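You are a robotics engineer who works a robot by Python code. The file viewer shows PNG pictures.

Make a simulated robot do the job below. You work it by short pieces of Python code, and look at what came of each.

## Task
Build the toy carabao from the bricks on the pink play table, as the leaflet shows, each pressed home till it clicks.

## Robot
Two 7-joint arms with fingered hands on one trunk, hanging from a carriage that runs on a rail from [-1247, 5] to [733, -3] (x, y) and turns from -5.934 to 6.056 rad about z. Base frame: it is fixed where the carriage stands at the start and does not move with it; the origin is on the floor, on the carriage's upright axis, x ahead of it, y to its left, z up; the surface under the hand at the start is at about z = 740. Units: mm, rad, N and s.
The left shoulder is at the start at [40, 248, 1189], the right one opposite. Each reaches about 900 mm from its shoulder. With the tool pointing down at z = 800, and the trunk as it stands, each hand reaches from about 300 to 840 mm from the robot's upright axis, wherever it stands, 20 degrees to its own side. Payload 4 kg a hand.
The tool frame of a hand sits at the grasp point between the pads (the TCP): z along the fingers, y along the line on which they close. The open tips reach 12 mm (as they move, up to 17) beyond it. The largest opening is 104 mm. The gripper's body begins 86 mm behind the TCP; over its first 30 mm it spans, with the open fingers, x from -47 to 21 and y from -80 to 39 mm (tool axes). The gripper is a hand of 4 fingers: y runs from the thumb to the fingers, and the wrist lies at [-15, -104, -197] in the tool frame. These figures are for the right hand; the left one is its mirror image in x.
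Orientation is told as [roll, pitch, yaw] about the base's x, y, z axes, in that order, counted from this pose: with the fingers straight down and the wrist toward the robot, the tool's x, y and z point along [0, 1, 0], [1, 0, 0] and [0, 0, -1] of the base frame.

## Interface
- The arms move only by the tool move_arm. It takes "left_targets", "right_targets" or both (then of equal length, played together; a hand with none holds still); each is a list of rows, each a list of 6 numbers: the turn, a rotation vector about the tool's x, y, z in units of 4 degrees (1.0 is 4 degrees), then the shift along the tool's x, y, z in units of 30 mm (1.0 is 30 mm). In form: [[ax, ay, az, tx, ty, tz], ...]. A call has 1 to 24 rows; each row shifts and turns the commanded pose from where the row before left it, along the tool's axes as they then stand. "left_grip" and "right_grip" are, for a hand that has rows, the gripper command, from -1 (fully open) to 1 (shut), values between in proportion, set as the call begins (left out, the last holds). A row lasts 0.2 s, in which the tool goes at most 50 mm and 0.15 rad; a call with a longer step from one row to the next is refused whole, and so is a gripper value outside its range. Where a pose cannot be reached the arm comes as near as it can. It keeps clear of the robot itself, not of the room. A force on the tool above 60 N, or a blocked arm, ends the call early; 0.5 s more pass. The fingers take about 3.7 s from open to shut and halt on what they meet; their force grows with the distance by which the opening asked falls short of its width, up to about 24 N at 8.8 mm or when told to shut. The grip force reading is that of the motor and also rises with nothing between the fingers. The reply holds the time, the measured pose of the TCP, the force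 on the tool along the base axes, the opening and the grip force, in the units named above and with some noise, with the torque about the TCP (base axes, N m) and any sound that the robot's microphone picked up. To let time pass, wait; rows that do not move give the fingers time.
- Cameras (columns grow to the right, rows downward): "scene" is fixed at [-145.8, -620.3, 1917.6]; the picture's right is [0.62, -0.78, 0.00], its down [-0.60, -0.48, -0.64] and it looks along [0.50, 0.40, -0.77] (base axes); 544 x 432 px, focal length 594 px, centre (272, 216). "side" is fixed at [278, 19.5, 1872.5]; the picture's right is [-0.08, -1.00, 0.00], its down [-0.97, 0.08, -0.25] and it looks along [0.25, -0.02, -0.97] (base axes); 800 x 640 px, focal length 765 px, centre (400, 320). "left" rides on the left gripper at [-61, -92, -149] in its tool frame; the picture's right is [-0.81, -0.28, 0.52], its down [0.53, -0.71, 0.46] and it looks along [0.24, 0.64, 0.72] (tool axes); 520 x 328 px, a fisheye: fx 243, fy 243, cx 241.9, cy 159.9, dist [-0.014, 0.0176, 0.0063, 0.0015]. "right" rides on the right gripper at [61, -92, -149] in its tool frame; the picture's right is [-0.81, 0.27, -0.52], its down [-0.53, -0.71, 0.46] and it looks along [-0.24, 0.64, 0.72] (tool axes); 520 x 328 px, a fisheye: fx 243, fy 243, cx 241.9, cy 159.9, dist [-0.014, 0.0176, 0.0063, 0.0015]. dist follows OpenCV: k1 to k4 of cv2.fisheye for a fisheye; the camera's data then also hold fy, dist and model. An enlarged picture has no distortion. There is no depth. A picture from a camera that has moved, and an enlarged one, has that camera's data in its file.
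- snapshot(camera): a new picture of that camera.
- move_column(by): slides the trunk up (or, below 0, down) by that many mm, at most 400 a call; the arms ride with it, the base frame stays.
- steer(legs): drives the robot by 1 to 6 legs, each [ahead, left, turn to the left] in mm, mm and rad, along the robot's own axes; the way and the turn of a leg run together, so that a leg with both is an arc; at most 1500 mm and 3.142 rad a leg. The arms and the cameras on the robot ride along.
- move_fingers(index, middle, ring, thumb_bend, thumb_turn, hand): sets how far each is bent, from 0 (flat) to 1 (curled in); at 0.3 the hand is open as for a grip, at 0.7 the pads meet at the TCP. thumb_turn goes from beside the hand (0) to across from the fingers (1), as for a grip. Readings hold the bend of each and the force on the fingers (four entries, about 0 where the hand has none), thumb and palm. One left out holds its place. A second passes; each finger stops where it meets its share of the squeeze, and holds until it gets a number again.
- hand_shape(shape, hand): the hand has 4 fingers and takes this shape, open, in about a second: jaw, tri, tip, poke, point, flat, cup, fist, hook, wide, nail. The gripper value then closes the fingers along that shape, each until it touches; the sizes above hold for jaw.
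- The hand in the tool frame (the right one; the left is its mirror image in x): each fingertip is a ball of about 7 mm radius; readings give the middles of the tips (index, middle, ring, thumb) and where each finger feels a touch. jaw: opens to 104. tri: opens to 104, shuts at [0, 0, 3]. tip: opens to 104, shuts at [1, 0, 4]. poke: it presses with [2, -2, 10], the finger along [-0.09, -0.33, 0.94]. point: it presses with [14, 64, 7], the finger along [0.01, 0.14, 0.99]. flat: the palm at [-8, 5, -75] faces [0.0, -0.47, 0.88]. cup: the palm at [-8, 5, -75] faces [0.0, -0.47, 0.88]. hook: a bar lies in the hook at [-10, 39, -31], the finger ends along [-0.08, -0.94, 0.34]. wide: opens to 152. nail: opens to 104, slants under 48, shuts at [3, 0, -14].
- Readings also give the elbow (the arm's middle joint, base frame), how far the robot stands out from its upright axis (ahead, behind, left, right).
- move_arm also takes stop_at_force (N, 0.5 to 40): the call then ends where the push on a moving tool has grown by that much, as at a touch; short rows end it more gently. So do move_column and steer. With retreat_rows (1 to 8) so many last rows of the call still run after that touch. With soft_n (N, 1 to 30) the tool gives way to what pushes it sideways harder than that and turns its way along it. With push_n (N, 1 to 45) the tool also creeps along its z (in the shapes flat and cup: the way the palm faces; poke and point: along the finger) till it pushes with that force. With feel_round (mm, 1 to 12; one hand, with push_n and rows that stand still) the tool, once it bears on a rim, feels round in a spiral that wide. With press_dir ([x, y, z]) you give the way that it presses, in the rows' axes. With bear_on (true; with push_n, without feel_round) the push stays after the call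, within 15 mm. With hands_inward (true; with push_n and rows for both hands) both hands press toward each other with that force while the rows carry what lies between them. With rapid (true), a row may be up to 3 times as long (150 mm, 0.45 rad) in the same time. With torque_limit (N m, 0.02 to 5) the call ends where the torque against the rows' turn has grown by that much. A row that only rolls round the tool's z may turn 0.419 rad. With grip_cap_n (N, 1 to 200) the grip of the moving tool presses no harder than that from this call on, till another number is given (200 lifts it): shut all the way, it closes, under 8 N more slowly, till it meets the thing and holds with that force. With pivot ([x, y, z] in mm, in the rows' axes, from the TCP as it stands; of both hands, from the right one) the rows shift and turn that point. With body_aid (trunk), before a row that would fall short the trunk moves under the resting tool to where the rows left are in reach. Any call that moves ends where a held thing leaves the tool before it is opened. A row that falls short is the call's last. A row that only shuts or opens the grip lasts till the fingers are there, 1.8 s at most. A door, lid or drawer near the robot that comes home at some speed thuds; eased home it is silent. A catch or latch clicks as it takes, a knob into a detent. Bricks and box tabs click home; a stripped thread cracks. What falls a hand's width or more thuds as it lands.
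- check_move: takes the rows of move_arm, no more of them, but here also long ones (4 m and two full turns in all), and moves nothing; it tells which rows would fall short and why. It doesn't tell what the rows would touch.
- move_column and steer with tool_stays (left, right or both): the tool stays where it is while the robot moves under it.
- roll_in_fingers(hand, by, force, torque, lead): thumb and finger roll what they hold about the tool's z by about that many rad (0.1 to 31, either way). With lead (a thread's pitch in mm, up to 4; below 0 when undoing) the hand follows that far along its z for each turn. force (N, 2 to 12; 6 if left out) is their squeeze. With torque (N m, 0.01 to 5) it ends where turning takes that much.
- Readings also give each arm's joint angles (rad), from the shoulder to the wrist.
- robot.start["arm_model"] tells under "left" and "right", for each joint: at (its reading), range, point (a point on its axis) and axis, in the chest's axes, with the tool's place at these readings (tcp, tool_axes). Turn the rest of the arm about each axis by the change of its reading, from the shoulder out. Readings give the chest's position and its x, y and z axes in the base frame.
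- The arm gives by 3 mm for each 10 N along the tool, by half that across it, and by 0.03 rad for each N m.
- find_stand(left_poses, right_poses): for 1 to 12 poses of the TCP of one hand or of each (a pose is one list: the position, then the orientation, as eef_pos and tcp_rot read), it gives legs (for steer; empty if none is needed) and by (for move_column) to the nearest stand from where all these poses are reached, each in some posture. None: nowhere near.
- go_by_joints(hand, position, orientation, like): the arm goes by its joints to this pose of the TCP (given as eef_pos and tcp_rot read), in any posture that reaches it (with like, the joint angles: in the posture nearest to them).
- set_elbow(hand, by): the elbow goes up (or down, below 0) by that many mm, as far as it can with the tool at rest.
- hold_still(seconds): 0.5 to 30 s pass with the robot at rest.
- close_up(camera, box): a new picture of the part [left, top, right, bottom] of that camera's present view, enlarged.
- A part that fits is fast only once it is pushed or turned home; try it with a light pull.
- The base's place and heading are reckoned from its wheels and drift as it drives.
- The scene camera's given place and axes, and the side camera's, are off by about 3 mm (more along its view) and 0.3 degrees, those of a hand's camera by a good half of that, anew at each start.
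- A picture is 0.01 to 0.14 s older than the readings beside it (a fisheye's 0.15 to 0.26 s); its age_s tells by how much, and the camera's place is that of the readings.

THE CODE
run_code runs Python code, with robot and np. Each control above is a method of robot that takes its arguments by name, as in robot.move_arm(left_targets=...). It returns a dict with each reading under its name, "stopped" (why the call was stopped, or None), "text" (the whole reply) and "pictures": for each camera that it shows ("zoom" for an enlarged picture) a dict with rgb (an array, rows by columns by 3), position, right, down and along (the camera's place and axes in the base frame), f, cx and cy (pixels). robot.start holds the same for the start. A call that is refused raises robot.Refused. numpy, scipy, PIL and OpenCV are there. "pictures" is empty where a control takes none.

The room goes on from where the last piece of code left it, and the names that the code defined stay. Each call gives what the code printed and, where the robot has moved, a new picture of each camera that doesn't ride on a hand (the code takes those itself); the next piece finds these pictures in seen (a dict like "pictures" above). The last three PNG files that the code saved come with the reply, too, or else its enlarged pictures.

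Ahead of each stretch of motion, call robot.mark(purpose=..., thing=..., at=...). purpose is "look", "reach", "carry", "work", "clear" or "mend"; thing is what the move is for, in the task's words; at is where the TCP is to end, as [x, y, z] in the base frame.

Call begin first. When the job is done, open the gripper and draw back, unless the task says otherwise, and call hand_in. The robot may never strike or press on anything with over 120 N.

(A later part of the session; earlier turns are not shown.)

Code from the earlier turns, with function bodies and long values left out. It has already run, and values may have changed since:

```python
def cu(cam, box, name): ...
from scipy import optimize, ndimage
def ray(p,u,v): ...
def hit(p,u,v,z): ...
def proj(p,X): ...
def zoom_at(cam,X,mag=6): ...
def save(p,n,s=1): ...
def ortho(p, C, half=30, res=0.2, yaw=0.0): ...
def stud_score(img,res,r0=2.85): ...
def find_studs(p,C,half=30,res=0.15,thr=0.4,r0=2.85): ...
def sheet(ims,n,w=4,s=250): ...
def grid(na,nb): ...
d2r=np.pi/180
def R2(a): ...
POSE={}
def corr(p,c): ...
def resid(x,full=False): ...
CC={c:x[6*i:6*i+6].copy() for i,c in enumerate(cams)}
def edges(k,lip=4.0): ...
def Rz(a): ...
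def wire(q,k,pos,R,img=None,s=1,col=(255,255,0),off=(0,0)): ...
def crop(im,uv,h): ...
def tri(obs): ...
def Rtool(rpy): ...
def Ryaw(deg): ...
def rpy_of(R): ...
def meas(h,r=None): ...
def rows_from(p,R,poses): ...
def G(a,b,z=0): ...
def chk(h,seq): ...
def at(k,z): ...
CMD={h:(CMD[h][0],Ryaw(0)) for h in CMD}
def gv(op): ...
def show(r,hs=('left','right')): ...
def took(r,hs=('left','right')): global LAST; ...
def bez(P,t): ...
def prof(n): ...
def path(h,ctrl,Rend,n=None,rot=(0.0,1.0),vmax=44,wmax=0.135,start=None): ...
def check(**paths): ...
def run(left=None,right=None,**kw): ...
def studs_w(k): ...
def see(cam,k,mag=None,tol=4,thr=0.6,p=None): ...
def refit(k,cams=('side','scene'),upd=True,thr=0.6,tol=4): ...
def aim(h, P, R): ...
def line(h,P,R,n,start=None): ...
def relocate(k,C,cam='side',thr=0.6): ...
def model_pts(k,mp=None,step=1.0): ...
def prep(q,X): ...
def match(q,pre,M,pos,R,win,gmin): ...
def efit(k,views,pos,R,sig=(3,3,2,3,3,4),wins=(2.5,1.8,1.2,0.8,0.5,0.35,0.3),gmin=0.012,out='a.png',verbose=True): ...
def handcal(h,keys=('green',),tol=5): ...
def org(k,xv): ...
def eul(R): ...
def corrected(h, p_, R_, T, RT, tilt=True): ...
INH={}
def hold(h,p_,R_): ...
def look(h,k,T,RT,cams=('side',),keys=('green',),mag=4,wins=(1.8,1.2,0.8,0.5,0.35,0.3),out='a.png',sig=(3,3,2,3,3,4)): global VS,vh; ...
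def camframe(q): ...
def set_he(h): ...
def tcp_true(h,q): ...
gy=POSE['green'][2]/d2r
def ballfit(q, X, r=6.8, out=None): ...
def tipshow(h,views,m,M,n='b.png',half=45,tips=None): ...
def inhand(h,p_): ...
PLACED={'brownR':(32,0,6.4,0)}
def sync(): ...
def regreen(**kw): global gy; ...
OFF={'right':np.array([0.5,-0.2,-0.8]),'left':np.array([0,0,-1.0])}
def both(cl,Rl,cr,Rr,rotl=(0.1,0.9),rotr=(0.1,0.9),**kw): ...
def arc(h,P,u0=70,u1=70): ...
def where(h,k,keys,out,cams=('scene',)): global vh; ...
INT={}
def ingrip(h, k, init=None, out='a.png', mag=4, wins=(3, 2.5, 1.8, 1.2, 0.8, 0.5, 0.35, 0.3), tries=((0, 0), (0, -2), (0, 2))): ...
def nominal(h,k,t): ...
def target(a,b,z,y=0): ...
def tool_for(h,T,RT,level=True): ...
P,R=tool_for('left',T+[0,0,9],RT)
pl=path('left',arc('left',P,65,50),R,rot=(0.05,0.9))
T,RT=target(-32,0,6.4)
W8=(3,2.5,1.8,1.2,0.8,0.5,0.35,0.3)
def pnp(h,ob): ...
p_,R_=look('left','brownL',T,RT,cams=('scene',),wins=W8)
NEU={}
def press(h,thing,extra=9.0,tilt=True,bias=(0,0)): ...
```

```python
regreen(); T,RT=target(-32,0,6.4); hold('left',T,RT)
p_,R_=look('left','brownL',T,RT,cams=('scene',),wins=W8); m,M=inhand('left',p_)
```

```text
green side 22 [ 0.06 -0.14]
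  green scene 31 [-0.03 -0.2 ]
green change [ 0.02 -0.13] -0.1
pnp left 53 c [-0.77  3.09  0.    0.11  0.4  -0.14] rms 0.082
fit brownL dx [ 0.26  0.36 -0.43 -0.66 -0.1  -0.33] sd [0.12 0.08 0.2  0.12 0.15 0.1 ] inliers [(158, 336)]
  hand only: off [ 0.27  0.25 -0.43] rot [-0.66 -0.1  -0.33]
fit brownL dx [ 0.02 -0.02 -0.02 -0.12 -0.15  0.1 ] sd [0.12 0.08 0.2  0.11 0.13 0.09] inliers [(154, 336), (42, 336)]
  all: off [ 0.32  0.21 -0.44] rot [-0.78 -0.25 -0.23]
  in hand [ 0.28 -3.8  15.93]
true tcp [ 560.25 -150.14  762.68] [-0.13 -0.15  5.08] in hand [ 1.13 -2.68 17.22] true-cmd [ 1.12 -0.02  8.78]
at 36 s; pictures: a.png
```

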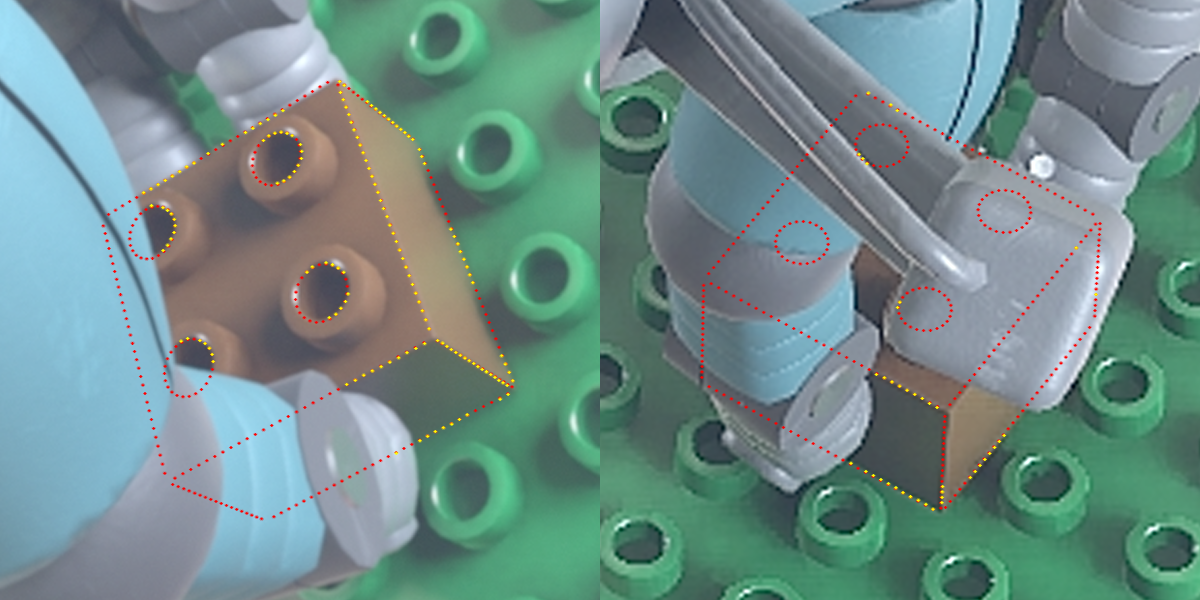

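```python
def pull(h,up=1.6):
    P,R=NEU[h]; return run(**{h:line(h,P+[0,0,up],R,3)})
r=pull('left')
```

```text
t 36.6 stopped: None
left pos [559.8, -149.9, 765.6] rot [0.57 0.11 5.39] F [0.4, -0.3, -0.2] T [-0.04, 0.01, -0.01] gap 21.3 ff 24.2 [11.8, 11.8, 0.0, 0.0, 23.5, 0.0] 
   tips [[-8.0, 15.8, 3.8], [10.0, 16.8, 2.8], [25.1, -3.8, -66.3], [1.0, -23.9, 2.9]] q [1.009, -0.15, -1.482, 1.052, 0.358, -1.318, 1.431]
  * left_touch : [[-7.7, 12.3, 4.0], [9.5, 13.4, 2.5], None, [0.5, -19.4, 3.3]]
  * right_touch : [[7.9, 15.5, 4.8], [-9.3, 14.0, 3.2], None, [0.2, -17.4, 3.0]]
  * left joints allow a turn about the tool's z of : [1.92, -0.524]
    left meas-cmd [0.67 0.22 1.1 ] [-0.09  0.14 -0.1 ]
at 37 s; pictures: scene, side
```

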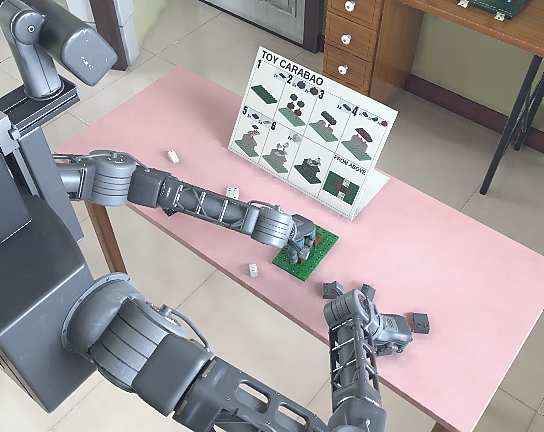

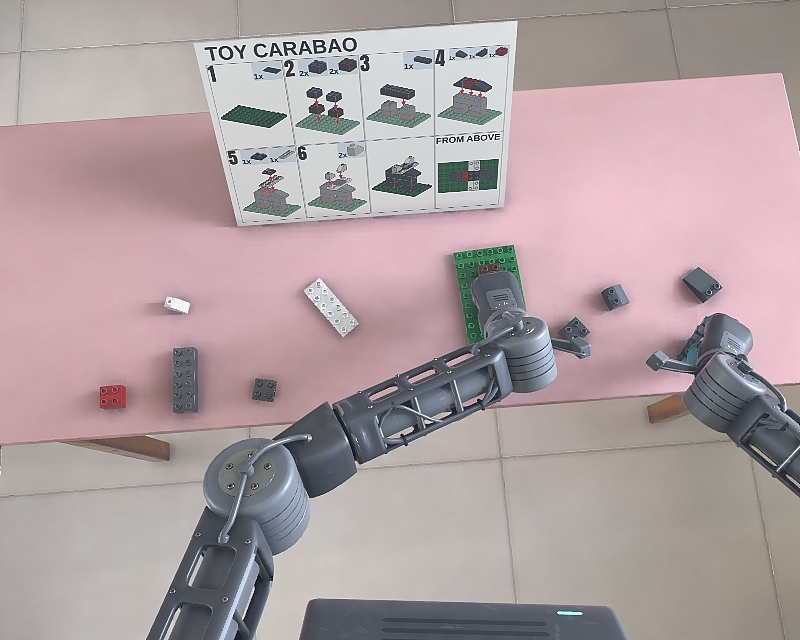

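```python
refit('green',upd=False); hold('left',T+[0,0,0],RT)
p_,R_=look('left','brownL',T,RT,cams=(),wins=W8); m,M=inhand('left',p_)
```

```text
green side 21 [-1.03 -0.85]
  green scene 31 [-0.9  0.1]
green change [-1.11 -0.41] -0.52
pnp left 51 c [-3.11  3.08  2.98  0.3   0.72 -0.96] rms 0.068
fit brownL dx [ 0.21  0.29 -0.3  -0.57 -0.12 -0.29] sd [0.12 0.07 0.2  0.11 0.15 0.09] inliers [(175, 336)]
  hand only: off [ 0.23  0.19 -0.3 ] rot [-0.57 -0.12 -0.29]
  in hand [ 0.62 -2.25 20.01]
true tcp [ 559.97 -149.72  763.59] [-0.8  -0.09  5.5 ] in hand [ 0.91 -2.5  17.97] true-cmd [ 0.84  0.4  -0.91]
at 37 s; pictures: a.png
```

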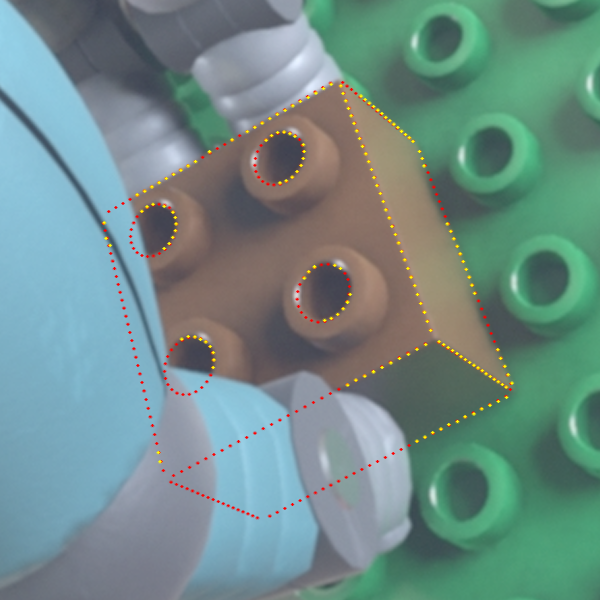

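```python
PLACED['brownL']=(-32,0,6.4,0); sync()
def release(h,thing,op=44,n=3):
    P,R=NEU[h]; robot.mark(purpose='clear',thing=thing,at=(P+[0,0,40]).tolist())
    return run(**{h:[(P,R)]*n,h+'_grip':gv(op)})
release('left','second brown 2x2 brick',42)
regreen()
OFF['left']=np.array([-0.8,0.2,0.8])
INT['right']=(np.array([0.2,-1.9,16.2]),INT['right'][1]); INH['right']=INT['right']
T,RT=target(32,0,25.6); P,R=tool_for('right',T+[0,0,9],RT); print(P,rpy_of(R)/d2r)
PL=at('long',17.5)-OFF['left']; RL=Ryaw(POSE['long'][2]/d2r-90)
robot.mark(purpose='carry',thing='dark grey 2x2 brick (right hand; the left reaches for the 2x6 brick)',at=(P-[0,0,9]).tolist())
pl,pr=both(arc('left',PL,65,75),RL,arc('right',P,75,45),R,rotl=(0.1,0.88),rotr=(0.1,0.9))
if check(left=pl,right=pr): run(left=pl,right=pr,left_grip=gv(48))
```

```text
t 37.7 stopped: None
left pos [558.9, -150.3, 764.3] rot [0.57 0.11 5.33] F [-0.2, 0.2, -0.4] T [-0.03, 0.03, -0.04] gap 41.7 ff 0.0 [0.0, 0.2, 0.0, 0.0, 0.0, 0.0] 
   tips [[-8.9, 28.6, 3.9], [9.2, 27.7, 4.4], [25.3, -6.9, -59.3], [0.3, -30.9, 3.4]] q [1.009, -0.148, -1.484, 1.054, 0.356, -1.318, 1.431]
  * left_mean force : [-0.29, 0.04, -0.28]
  * right_mean force : [-0.3, -0.2, 0.31]
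  * right_touch : [[8.7, 15.4, 3.9], [-8.8, 14.7, 2.9], None, [0.2, -16.9, 3.1]]
  * left joints allow a turn about the tool's z of : [1.92, -0.524]
    left meas-cmd [-0.23 -0.18  1.4 ] [-0.09  0.14 -0.16]
  green side 22 [-1.   -1.64]
  green scene 32 [-1.44 -0.75]
green change [-1.24 -0.93] -1.15
[ 621.27 -146.55  791.1 ] [0.   0.   3.92]
check: 23 rows; every row is in reach
t 42.8 stopped: None
left pos [497.1, 321.0, 757.5] rot [  0.     0.06 -90.47] F [0.1, 0.6, 0.2] T [-0.01, -0.02, 0.0] gap 46.6 ff 0.1 [0.1, 0.1, 0.1, 0.0, 0.0, 0.0] 
   tips [[-9.8, 31.7, 3.4], [9.5, 30.7, 4.4], [24.9, -7.1, -56.4], [0.4, -31.7, 3.2]] q [1.019, 1.052, -1.44, 1.4, 2.063, -1.047, -1.531]
right pos [621.4, -148.0, 791.2] rot [ 0.06 -0.11  4.07] F [-0.3, -0.3, -0.4] T [0.02, -0.01, 0.04] gap 23.4 ff 24.3 [11.8, 10.3, 0.0, 0.0, 22.2, 0.1] 
   tips [[10.1, 18.5, 4.6], [-8.1, 19.2, 4.2], [-24.8, -4.1, -65.8], [-0.4, -21.6, 3.4]] q [0.819, 0.595, -1.077, 1.562, 0.497, -1.11, 0.852]
  * right_touch : [[9.3, 13.8, 3.4], [-7.8, 13.8, 3.5], None, [-0.8, -17.1, 3.0]]
  * left joints allow a turn about the tool's z of : [1.92, -0.698]
  * right joints allow a turn about the tool's z of : [2.094, -1.92]
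    left meas-cmd [-0.9  0.   1.3] [ 0.06 -0.    0.08]
    right meas-cmd [ 0.13 -1.45  0.1 ] [ 0.07 -0.11  0.14]
at 43 s; pictures: scene, side, 336_zoom.png, 337_zoom.png
```

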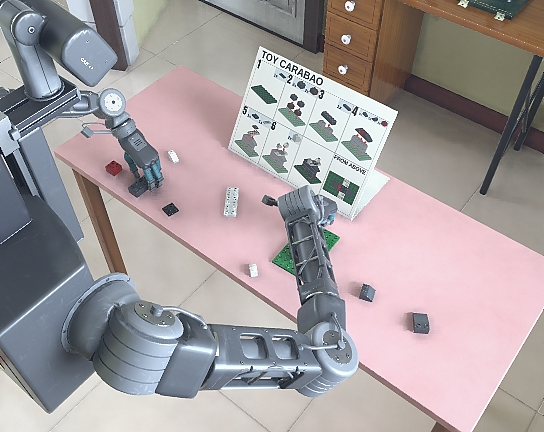

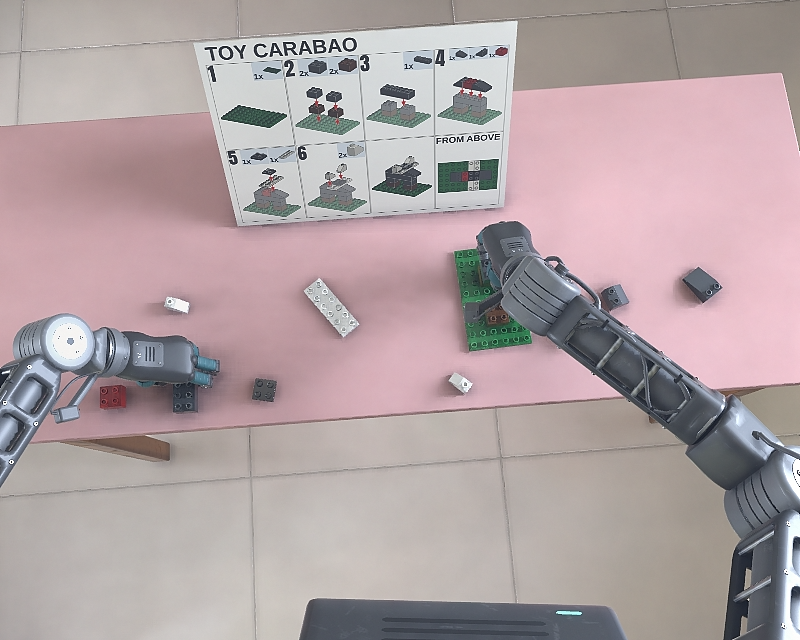

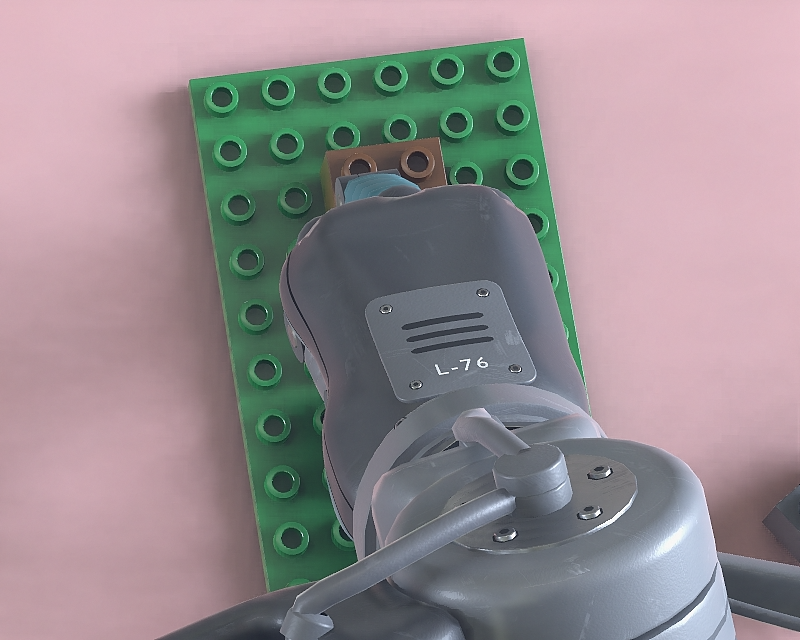

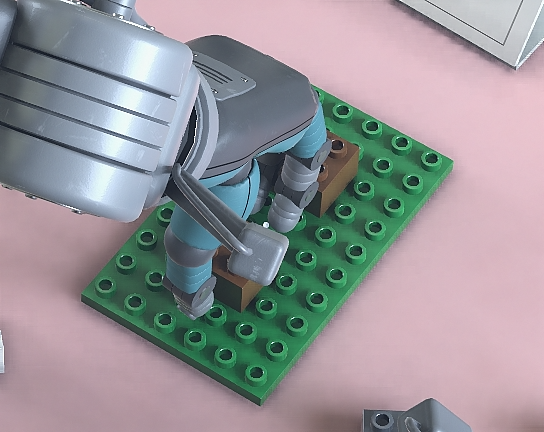

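```python
regreen(); T,RT=target(32,0,25.6)
p_,R_=look('right','grey2',T,RT,cams=('side',),wins=W8); m,M=inhand('right',p_)
```

```text
green side 23 [1.88 0.27]
  green scene 16 [1.84 0.23]
green change [1.84 0.21] -0.14
pnp right 73 c [ 1.11 -0.3   1.76  0.22 -0.15  0.24] rms 0.089
fit grey2 dx [-0.36  1.86  0.43  1.3  -0.64  2.38] sd [0.11 0.05 0.17 0.1  0.12 0.08] inliers [(190, 336)]
  hand only: off [-2.43  0.71 10.33] rot [ 0.72 -0.21  2.66]
fit grey2 dx [-0.05 -0.02  0.04 -0.    0.02 -0.02] sd [0.06 0.03 0.1  0.09 0.11 0.08] inliers [(185, 336), (58, 336)]
  all: off [-2.48  0.7  10.37] rot [ 0.71 -0.19  2.64]
  in hand [ 2.28 -2.05 15.73]
true tcp [ 621.96 -146.77  791.14] [ 0.27 -0.27  4.01] in hand [ 1.04 -2.74 15.67] true-cmd [ 0.69 -0.22  0.04]
at 43 s; pictures: a.png
```

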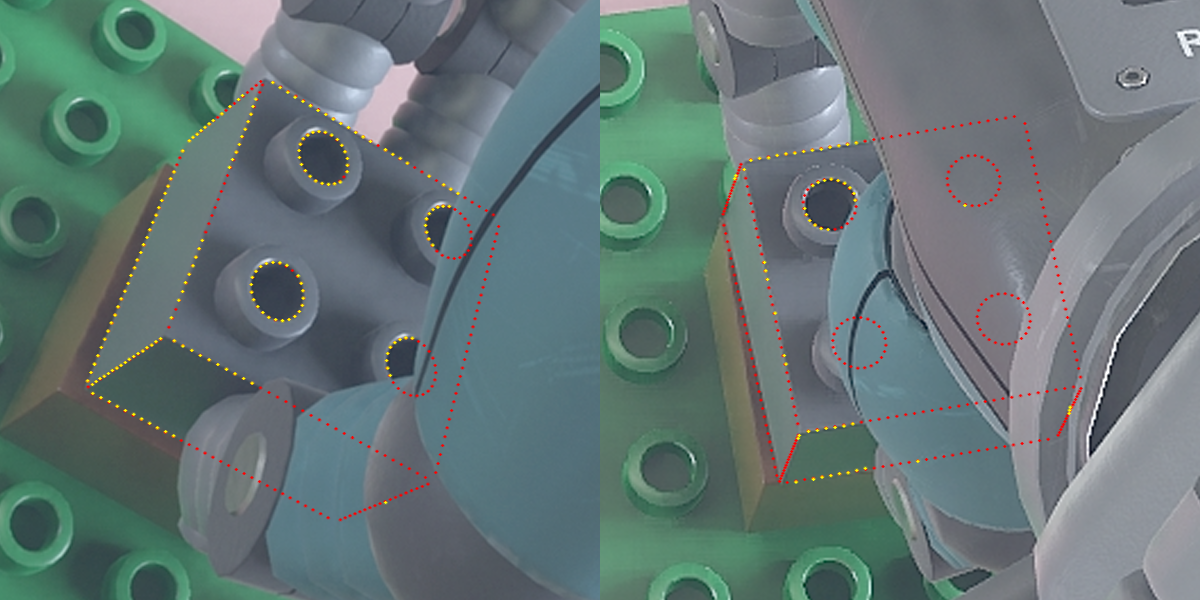

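```python
def press(h,thing,extra=9.0,tilt=False,bias=(0,0),flex=0.1):
    P,R=corrected(h,p_,R_,T,RT,tilt=tilt); P=P+np.r_[bias,0]; NEU[h]=(P,R); h0=(p_-T)[2]
    robot.mark(purpose='work',thing=thing,at=P.tolist())
    u=P-np.array([40,248 if h=='left' else -248,0]); u[2]=0; u/=np.linalg.norm(u)
    zs=([ (h0+5.5)/2,5.5] if h0>7.5 else [max(4.6,h0-1)])+[4.0,2.5,1.0]+list(np.linspace(1,-extra,int(np.ceil((extra+1)/2.5))+1)[1:])
    return run(**{h:[(P+[0,0,z]-u*flex*max(0,2-z),R) for z in zs]})
r=press('right','dark grey 2x2 brick',9.5)
if 'click' in str(r.get('heard')): pull('right')
```

```text
t 45.1 stopped: None
right pos [624.9, -147.6, 778.7] rot [ 0.4 -0.4  1.6] F [-2.2, -0.7, 15.1] T [0.02, 0.12, -0.05] gap 24.5 ff 23.5 [11.3, 12.6, 0.1, 0.1, 26.3, 0.0] 
   tips [[9.2, 18.5, 2.6], [-9.0, 17.8, 2.5], [-24.8, -4.1, -65.8], [-0.4, -21.6, 3.4]] q [0.799, 0.571, -1.075, 1.531, 0.456, -1.107, 0.897]
  * right_touch : [[9.1, 14.2, 3.2], [-8.4, 14.0, 3.5], None, [0.2, -17.5, 3.0]]
  * right joints allow a turn about the tool's z of : [1.92, -1.92]
  * heard : click
    right meas-cmd [ 2.38 -0.06  7.47] [ 0.41 -0.39  0.32]
t 46.1 stopped: None
right pos [623.7, -148.0, 783.8] rot [ 0.11 -0.11  1.55] F [-0.3, 0.8, -0.9] T [0.01, 0.0, -0.02] gap 24.6 ff 23.8 [11.1, 11.6, 0.0, 0.0, 22.8, 0.0] 
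   tips [[9.2, 18.5, 2.6], [-7.2, 18.7, 3.2], [-24.8, -4.1, -65.8], [-0.4, -21.6, 3.4]] q [0.813, 0.579, -1.089, 1.541, 0.466, -1.117, 0.904]
  * right_touch : [[9.0, 13.5, 2.9], [-8.4, 14.5, 4.1], None, [-0.4, -17.3, 2.8]]
  * right joints allow a turn about the tool's z of : [1.92, -1.92]
    right meas-cmd [ 0.05 -0.65  1.47] [ 0.12 -0.11  0.26]
at 46 s; pictures: scene, side
```

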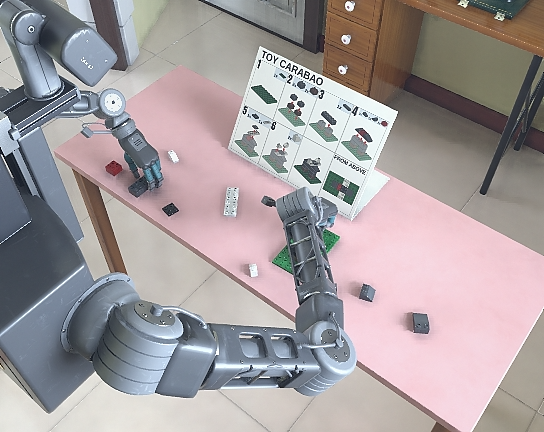

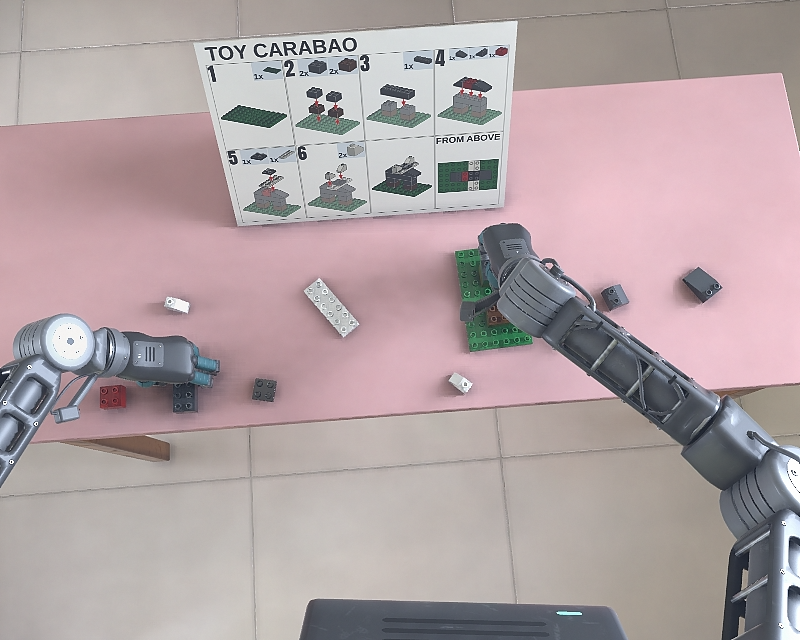

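```python
refit('green',upd=False); hold('right',T,RT)
p_,R_=look('right','grey2',T,RT,cams=(),wins=W8); m,M=inhand('right',p_)
```

```text
green side 23 [-0.61 -1.02]
  green scene 12 [ 0.06 -0.2 ]
green change [-0.67 -1.03] -0.15
pnp right 70 c [ 4.38 -0.14  6.13 -0.02 -1.35  0.53] rms 0.077
fit grey2 dx [ 0.13 -0.07 -0.21  0.5  -0.2  -0.05] sd [0.12 0.05 0.19 0.1  0.13 0.08] inliers [(196, 336)]
  hand only: off [ 0.16  0.01 -0.21] rot [ 0.5  -0.2  -0.05]
  in hand [ 1.48 -1.83 18.91]
true tcp [ 624.41 -147.38  780.09] [1.19 0.43 1.65] in hand [ 0.6  -2.41 15.23] true-cmd [ 0.76 -0.03 -2.24]
at 46 s; pictures: a.png
```

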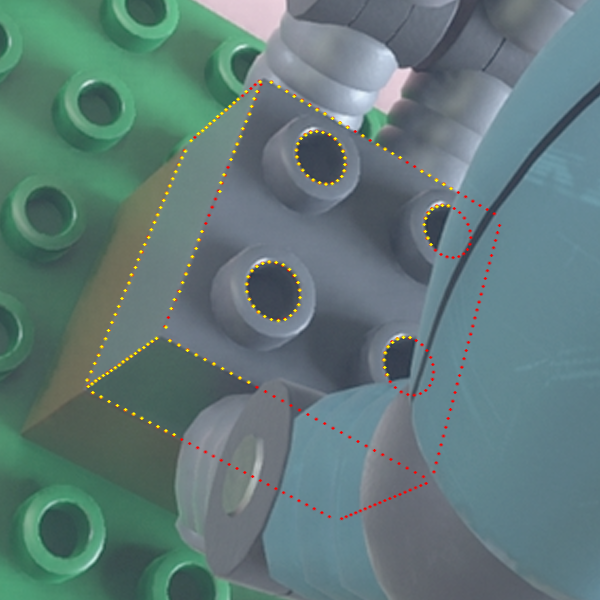

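```python
PLACED['grey2']=(32,0,25.6,0); sync()
release('right','dark grey 2x2 brick',52)
OFF['right']=np.array([0.3,-0.6,0.0])
PR=at('grey1',17.5)-OFF['right']; RR=Ryaw(POSE['grey1'][2]/d2r)
robot.mark(purpose='reach',thing='second dark grey 2x2 brick',at=PR.tolist())
pr=path('right',arc('right',PR,45,75),RR,rot=(0.12,0.8),vmax=38)
print(np.array([a[0] for a in pr]))
if check(right=pr): run(right=pr)
```

```text
t 47.2 stopped: None
right pos [622.9, -147.9, 782.4] rot [ 0.11 -0.11  1.55] F [0.3, 0.0, -0.1] T [0.03, 0.01, 0.0] gap 51.5 ff 0.0 [0.0, 0.0, 0.1, 0.0, 0.0, 0.0] 
   tips [[8.6, 32.9, 3.7], [-8.6, 32.3, 2.4], [-25.1, -6.0, -60.0], [-0.7, -34.3, 2.9]] q [0.812, 0.576, -1.089, 1.534, 0.463, -1.112, 0.904]
  * left_mean force : [0.23, -0.17, 0.17]
  * right_mean force : [-0.2, -0.07, 0.12]
  * right joints allow a turn about the tool's z of : [1.92, -1.92]
    right meas-cmd [-0.75 -0.55  1.67] [ 0.12 -0.11  0.26]
[[ 623.65 -147.35  785.69]
 [ 621.58 -149.71  806.18]
 [ 603.55 -170.31  820.66]
 [ 582.27 -194.63  824.53]
 [ 560.83 -219.14  824.54]
 [ 539.71 -243.28  819.35]
 [ 524.43 -260.74  798.94]
 [ 522.43 -263.02  773.51]
 [ 522.39 -263.06  760.11]
 [ 522.39 -263.06  757.  ]]
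check: 10 rows; every row is in reach
t 49.7 stopped: None
right pos [521.7, -263.2, 756.2] rot [ 0.11  0.29 35.64] F [0.9, -0.2, -0.6] T [-0.03, -0.02, -0.03] gap 52.5 ff 0.1 [0.1, 0.0, 0.1, 0.0, 0.1, 0.0] 
   tips [[7.5, 32.2, 4.2], [-9.2, 33.2, 3.9], [-25.3, -7.0, -54.5], [-1.3, -34.2, 1.9]] q [0.675, 1.068, -1.108, 1.761, 1.077, -0.672, 0.052]
  * right joints allow a turn about the tool's z of : [2.094, -2.967]
    right meas-cmd [-0.69 -0.14 -0.8 ] [-0.07  0.3  -0.  ]
at 50 s; pictures: scene, side
```

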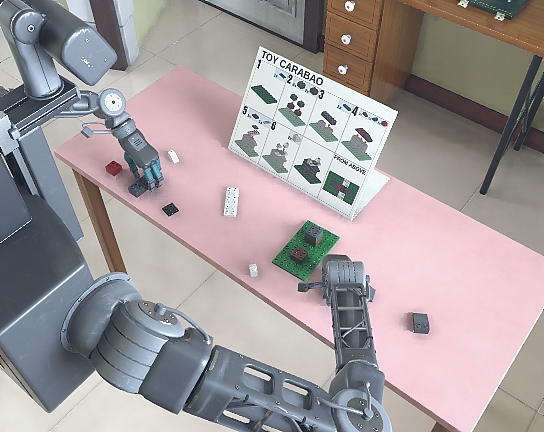

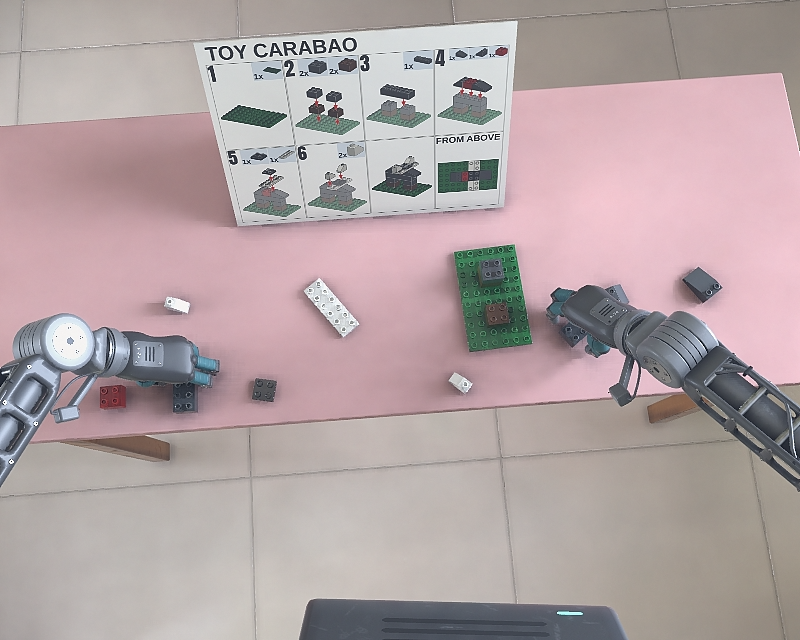

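```python
regreen()
c,m,M=where('right','grey1',('grey1','green'),'a.png')
c,m,M=where('left','long',('long','black','red'),'b.png')
```

```text
green side 49 [-0.86  0.14]
  green scene 44 [-0.88  0.1 ]
green change [-0.86  0.14] 0.16
pnp right 80 c [0.81 1.1  3.17 0.04 0.05 0.  ] rms 0.099
true tcp [ 523.04 -261.52  755.83] [-0.04  0.11 35.65] in hand [-1.53 -1.5  16.33] true-cmd [ 0.65  1.54 -1.17]
pnp left 14 c [ 1.37 -0.3   0.43 -0.09  0.11  0.16] rms 0.054
true tcp [496.37 323.04 757.78] [  0.08   0.19 -90.58] in hand [ 0.82  1.89 18.27] true-cmd [-1.63  2.04  1.58]
at 50 s; pictures: a.png, b.png
```

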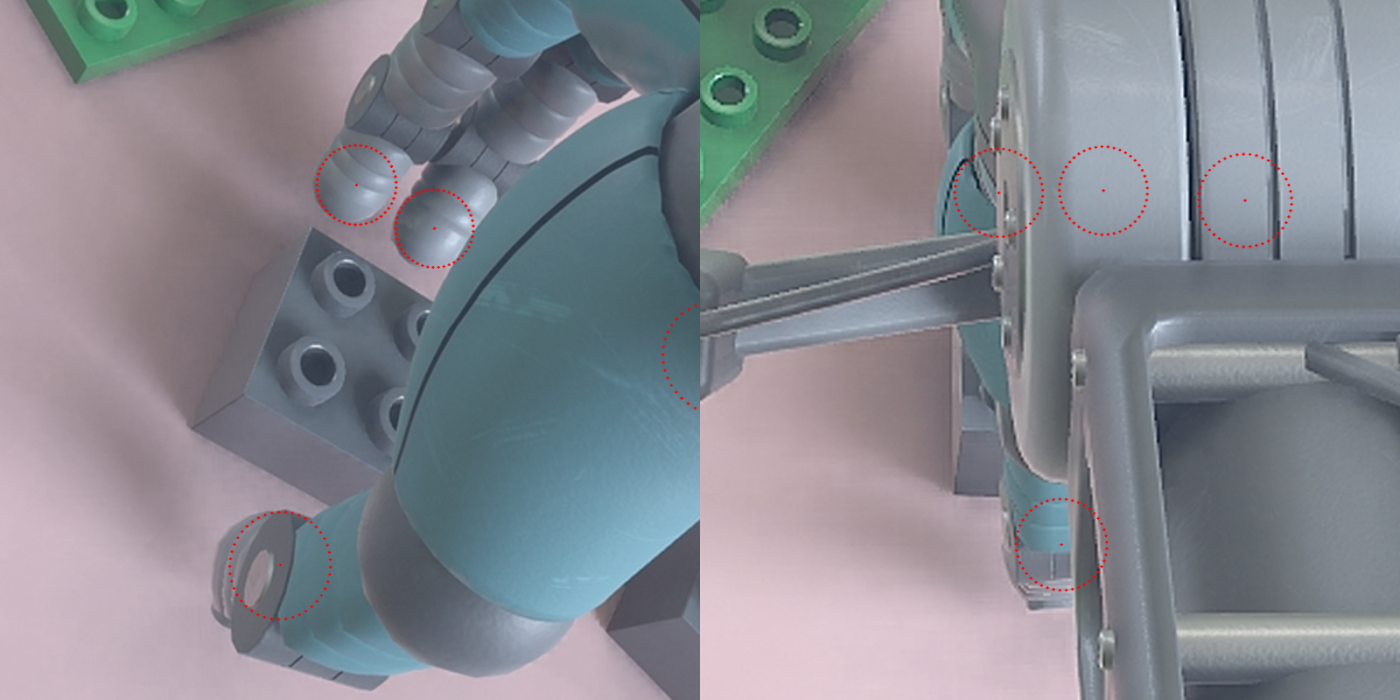

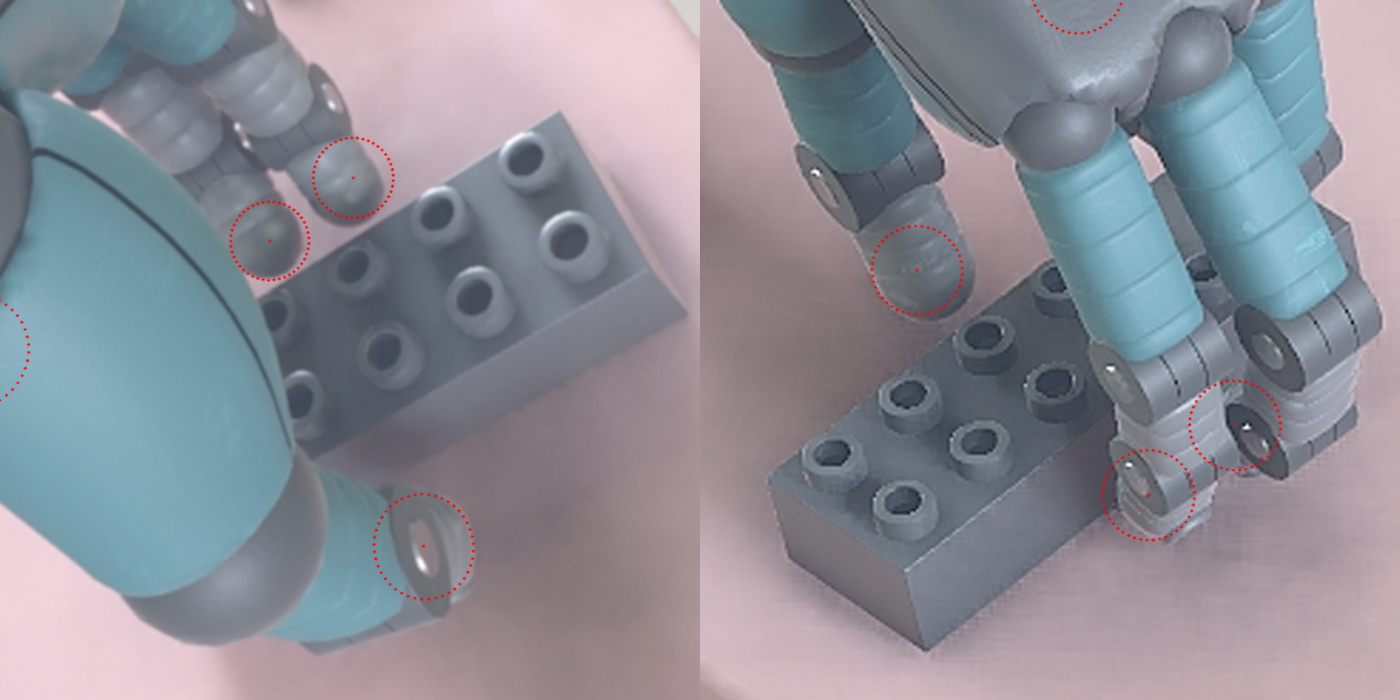

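```python
PL,RL=CMD['left']; PL=PL+RL@np.array([0.5,2.0,0.7])
PR,RR=CMD['right']; PR=PR+RR@np.array([-1.5,-0.3,-0.7])
r=run(left=[(PL,RL)]*7,right=[(PR,RR)]*7,right_grip=1.0,left_grip=1.0)
ingrip('right','grey1',nominal('right','grey1',[0,-2,17]),'b.png')
T,RT=target(-32,0,25.6,90); P,R=tool_for('right',T+[0,0,9],RT); print(P,rpy_of(R)/d2r)
pr=path('right',arc('right',P,55,28),R,rot=(0.1,0.92),vmax=38)
print(np.array([a[0] for a in pr]))
robot.mark(purpose='carry',thing='second dark grey 2x2 brick',at=(P-[0,0,9]).tolist())
if min(r['right_finger forces'][:2])>4 and check(right=pr): run(right=pr)
```

```text
t 51.6 stopped: None
left pos [498.4, 319.3, 755.3] rot [  0.     0.06 -90.47] F [0.0, 0.1, 0.2] T [0.02, 0.01, 0.0] gap 24.1 ff 23.5 [12.1, 11.4, 0.1, 0.0, 23.4, 0.0] 
   tips [[-8.5, 18.9, 4.5], [9.2, 20.2, 3.2], [25.3, -6.6, -63.2], [-0.2, -21.4, 2.5]] q [1.016, 1.045, -1.44, 1.395, 2.061, -1.042, -1.531]
right pos [523.4, -262.8, 758.4] rot [ 0.11  0.29 35.64] F [0.0, -0.1, 0.4] T [0.01, 0.01, 0.02] gap 25.9 ff 23.6 [11.3, 10.4, 0.0, 0.0, 21.5, 0.0] 
   tips [[8.2, 19.3, 3.8], [-9.0, 19.2, 3.0], [-25.3, -6.6, -59.0], [0.3, -20.7, 3.3]] q [0.679, 1.066, -1.107, 1.758, 1.08, -0.674, 0.047]
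  * left_mean force : [0.05, -0.06, 0.09]
  * left_touch : [[-8.9, 15.4, 3.7], [8.7, 15.9, 3.5], None, [-0.4, -15.6, 3.1]]
  * right_mean force : [0.14, 0.06, 0.22]
  * right_touch : [[7.8, 15.7, 3.6], [-8.8, 14.8, 2.7], None, [-0.3, -17.7, 2.8]]
  * left joints allow a turn about the tool's z of : [1.92, -0.698]
  * right joints allow a turn about the tool's z of : [2.094, -2.967]
    left meas-cmd [-0.08  0.31 -0.2 ] [ 0.06 -0.    0.08]
    right meas-cmd [0.38 1.66 0.7 ] [-0.07  0.3  -0.  ]
fit grey1 dx [ 0.03  0.01 -0.04  0.03 -0.02  0.  ] sd [0.14 0.03 0.2  0.13 0.15 0.1 ] inliers [(181, 336)]
right grey1 in hand [-0.45 -2.01 17.76] rot vs nominal (tool axes) [ 0.36 -0.16 -0.39]
[ 556.07 -146.85  791.86] [ 0.   0.  92.4]
[[ 523.02 -264.46  759.71]
 [ 523.03 -264.43  768.4 ]
 [ 523.37 -263.23  784.43]
 [ 526.01 -253.82  800.16]
 [ 530.68 -237.22  807.95]
 [ 535.71 -219.31  811.86]
 [ 540.82 -201.12  814.  ]
 [ 545.96 -182.83  814.84]
 [ 551.04 -164.74  813.93]
 [ 555.12 -150.24  808.63]
 [ 556.05 -146.91  798.49]
 [ 556.07 -146.85  793.17]
 [ 556.07 -146.85  791.86]]
check: 13 rows; every row is in reach
t 54.4 stopped: None
right pos [557.7, -148.5, 793.4] rot [-0.06 -0.17 92.59] F [0.1, 0.1, 0.2] T [0.0, -0.04, 0.02] gap 24.1 ff 23.5 [11.6, 10.5, 0.0, 0.1, 22.3, 0.0] 
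   tips [[9.0, 19.2, 4.0], [-9.0, 19.2, 3.0], [-24.8, -4.4, -64.7], [0.0, -21.8, 2.5]] q [0.944, 0.648, -1.133, 1.319, 1.688, -1.175, -1.18]
  * left_touch : [[-8.3, 15.2, 3.6], [8.3, 15.4, 2.7], None, [0.5, -15.1, 2.5]]
  * right_touch : [[8.7, 14.3, 4.2], [-8.1, 14.8, 3.0], None, [0.4, -17.8, 3.0]]
  * right joints allow a turn about the tool's z of : [3.84, -1.92]
    right meas-cmd [ 1.63 -1.65  1.54] [ 0.17 -0.05  0.19]
at 54 s; pictures: scene, side, b.png
```

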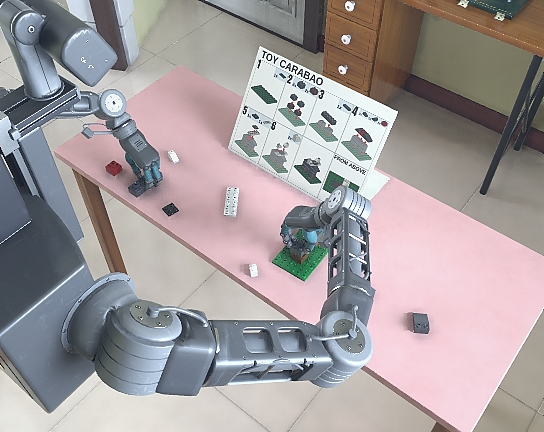

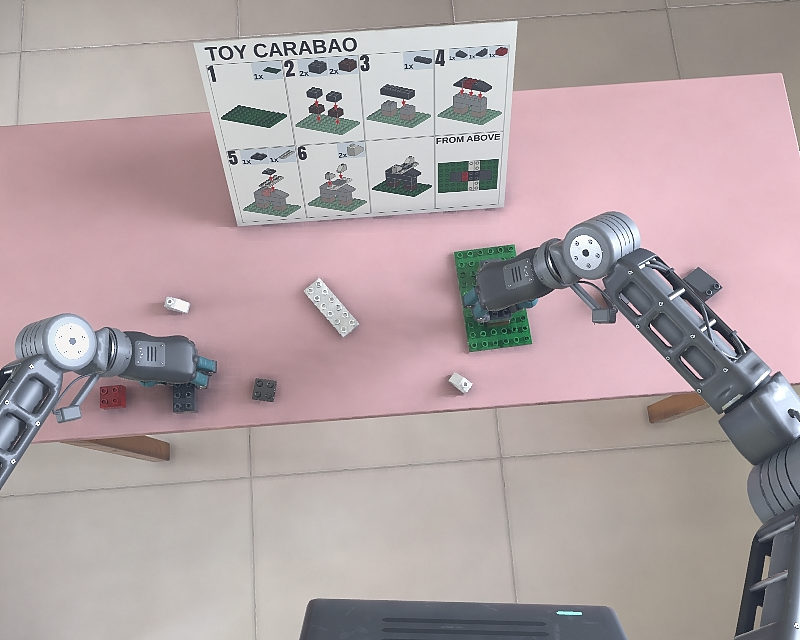

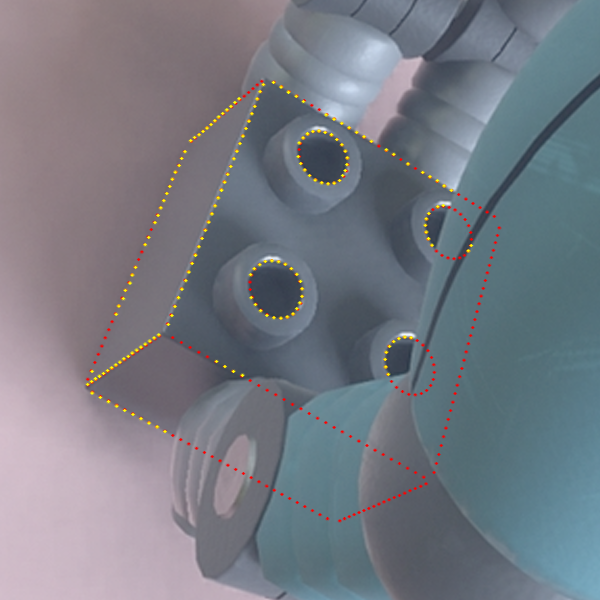

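```python
regreen(); T,RT=target(-32,0,25.6,90)
p_,R_=look('right','grey1',T,RT,cams=('side',),wins=W8); m,M=inhand('right',p_)
```

```text
green side 28 [-0.01  0.02]
  green scene 26 [-0.    0.23]
green change [-0.01 -0.01] 0.03
pnp right 60 c [ 1.69 -0.56  2.71 -0.12  0.02 -0.02] rms 0.062
fit grey1 dx [-1.12  2.36  0.44  0.41  0.16  0.04] sd [0.05 0.11 0.18 0.15 0.1  0.08] inliers [(175, 336)]
  hand only: off [ 0.21  1.46 10.97] rot [ 0.24 -0.07  0.2 ]
fit grey1 dx [-0.11 -0.16  0.28  0.04 -0.02  0.06] sd [0.02 0.03 0.05 0.13 0.08 0.07] inliers [(182, 336), (132, 336)]
  all: off [ 0.11  1.3  11.24] rot [ 0.27 -0.09  0.26]
  in hand [ 0.7   0.32 17.06]
true tcp [ 556.65 -145.69  793.98] [-0.21 -0.15 92.46] in hand [-0.19 -2.53 17.63] true-cmd [0.57 1.16 2.12]
at 54 s; pictures: a.png
```

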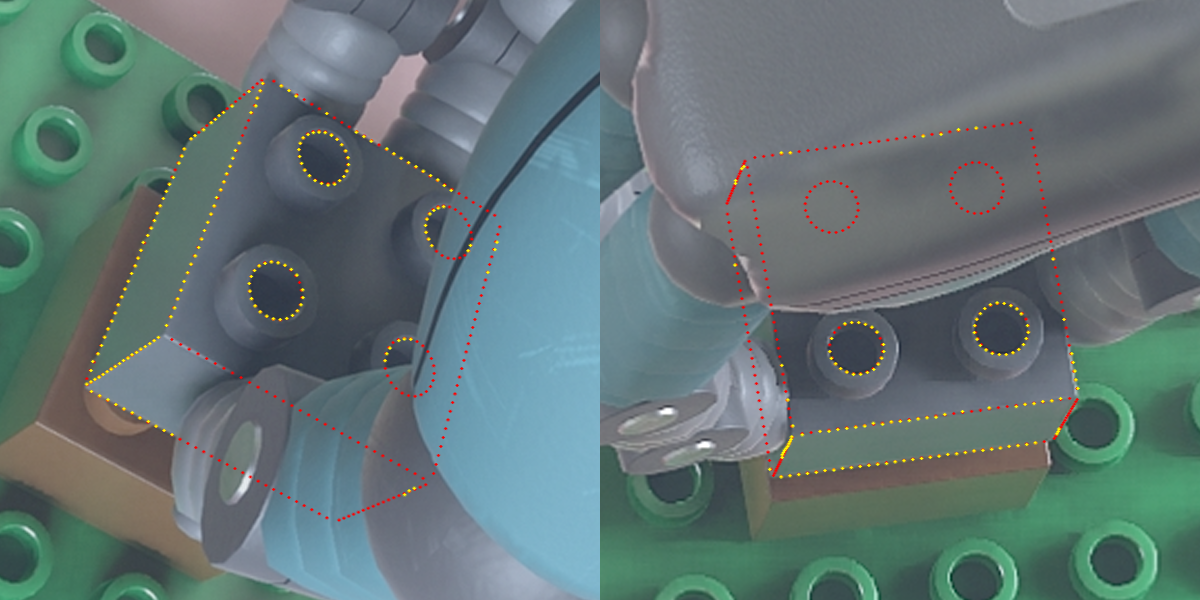

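```python
r=press('right','second dark grey 2x2 brick',9.5)
if 'click' in str(r.get('heard')): pull('right',1.4)
```

```text
t 56.6 stopped: None
right pos [556.8, -147.2, 782.5] rot [-0.4  -0.29 92.48] F [-3.5, -1.0, 18.1] T [-0.1, 0.01, 0.02] gap 24.4 ff 24.3 [13.1, 11.5, 0.0, 0.1, 25.5, 0.0] 
   tips [[10.0, 18.4, 3.5], [-9.0, 19.2, 3.0], [-24.8, -4.4, -64.7], [0.5, -22.0, 2.8]] q [0.925, 0.639, -1.131, 1.302, 1.682, -1.159, -1.203]
  * left_touch : [[-9.1, 14.8, 4.3], [8.6, 15.6, 3.1], None, [0.5, -15.3, 2.4]]
  * right_touch : [[9.1, 14.0, 3.4], [-8.7, 14.4, 3.6], None, [1.1, -16.4, 2.4]]
  * right joints allow a turn about the tool's z of : [2.967, -1.92]
  * heard : click
    right meas-cmd [ 1.96  1.17 11.38] [ 0.3  -0.39  0.33]
t 57.6 stopped: None
right pos [555.4, -148.2, 783.9] rot [ 0.   -0.11 92.07] F [0.1, 0.2, 1.6] T [-0.04, 0.0, 0.05] gap 24.3 ff 24.3 [12.6, 11.0, 0.0, 0.0, 23.1, 0.0] 
   tips [[10.0, 18.4, 3.5], [-9.0, 19.2, 3.0], [-24.8, -4.4, -64.7], [0.5, -22.0, 2.8]] q [0.927, 0.641, -1.131, 1.307, 1.676, -1.164, -1.185]
  * left_touch : [[-8.4, 15.6, 3.8], [8.4, 15.0, 2.8], None, [-0.1, -15.6, 2.9]]
  * right_touch : [[9.0, 13.6, 2.8], [-8.6, 13.9, 2.1], None, [0.7, -16.8, 3.1]]
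  * right joints allow a turn about the tool's z of : [3.84, -1.92]
    right meas-cmd [-0.57 -0.05  1.88] [ 0.11  0.   -0.07]
at 58 s; pictures: scene, side
```

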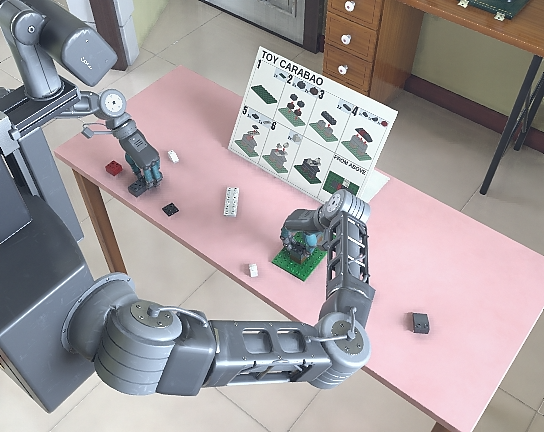

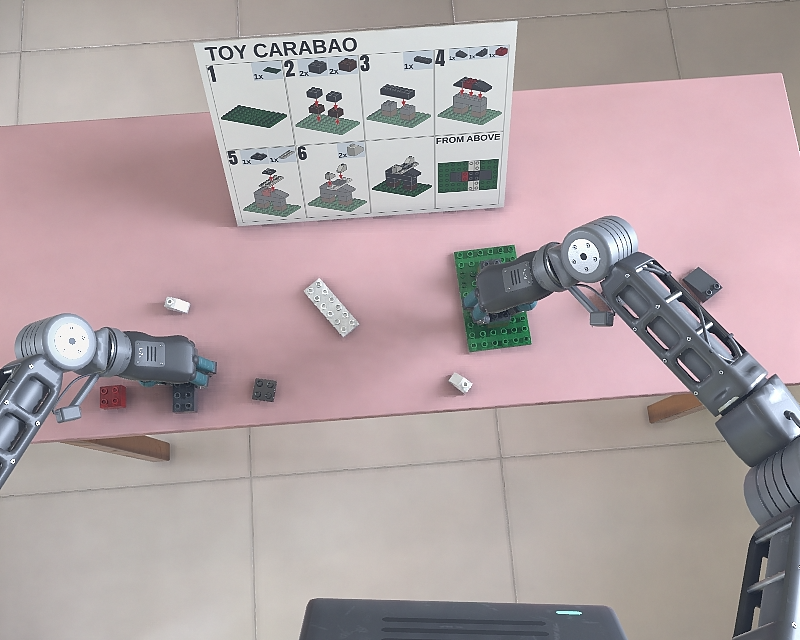

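```python
refit('green',upd=False); hold('right',T,RT)
p_,R_=look('right','grey1',T,RT,cams=(),wins=W8); m,M=inhand('right',p_)
ingrip('left','long',nominal('left','long',[0.3,-1,17.5]),'b.png',mag=3)
```

```text
green side 30 [-0.38  0.44]
  green scene 25 [-0.51  0.47]
green change [-0.42  0.39] -0.21
pnp right 58 c [ 1.48 -0.63  3.79  0.   -0.01 -0.09] rms 0.051
fit grey1 dx [-0.16 -0.19  0.49 -0.49 -0.19 -0.28] sd [0.06 0.12 0.2  0.15 0.1  0.09] inliers [(185, 336)]
  hand only: off [-0.13 -0.27  0.49] rot [-0.49 -0.19 -0.28]
  in hand [-1.31 -1.62 18.3 ]
true tcp [ 556.61 -146.6   782.47] [-0.17  0.04 92.16] in hand [ 0.01 -3.13 16.88] true-cmd [0.64 1.55 0.45]
fit long dx [ 0.01  0.04  0.05  0.01 -0.06  0.04] sd [0.05 0.07 0.11 0.11 0.15 0.09] inliers [(234, 671)]
left long in hand [ 0.5   0.21 16.42] rot vs nominal (tool axes) [0.52 0.24 0.53]
at 58 s; pictures: a.png, b.png
```

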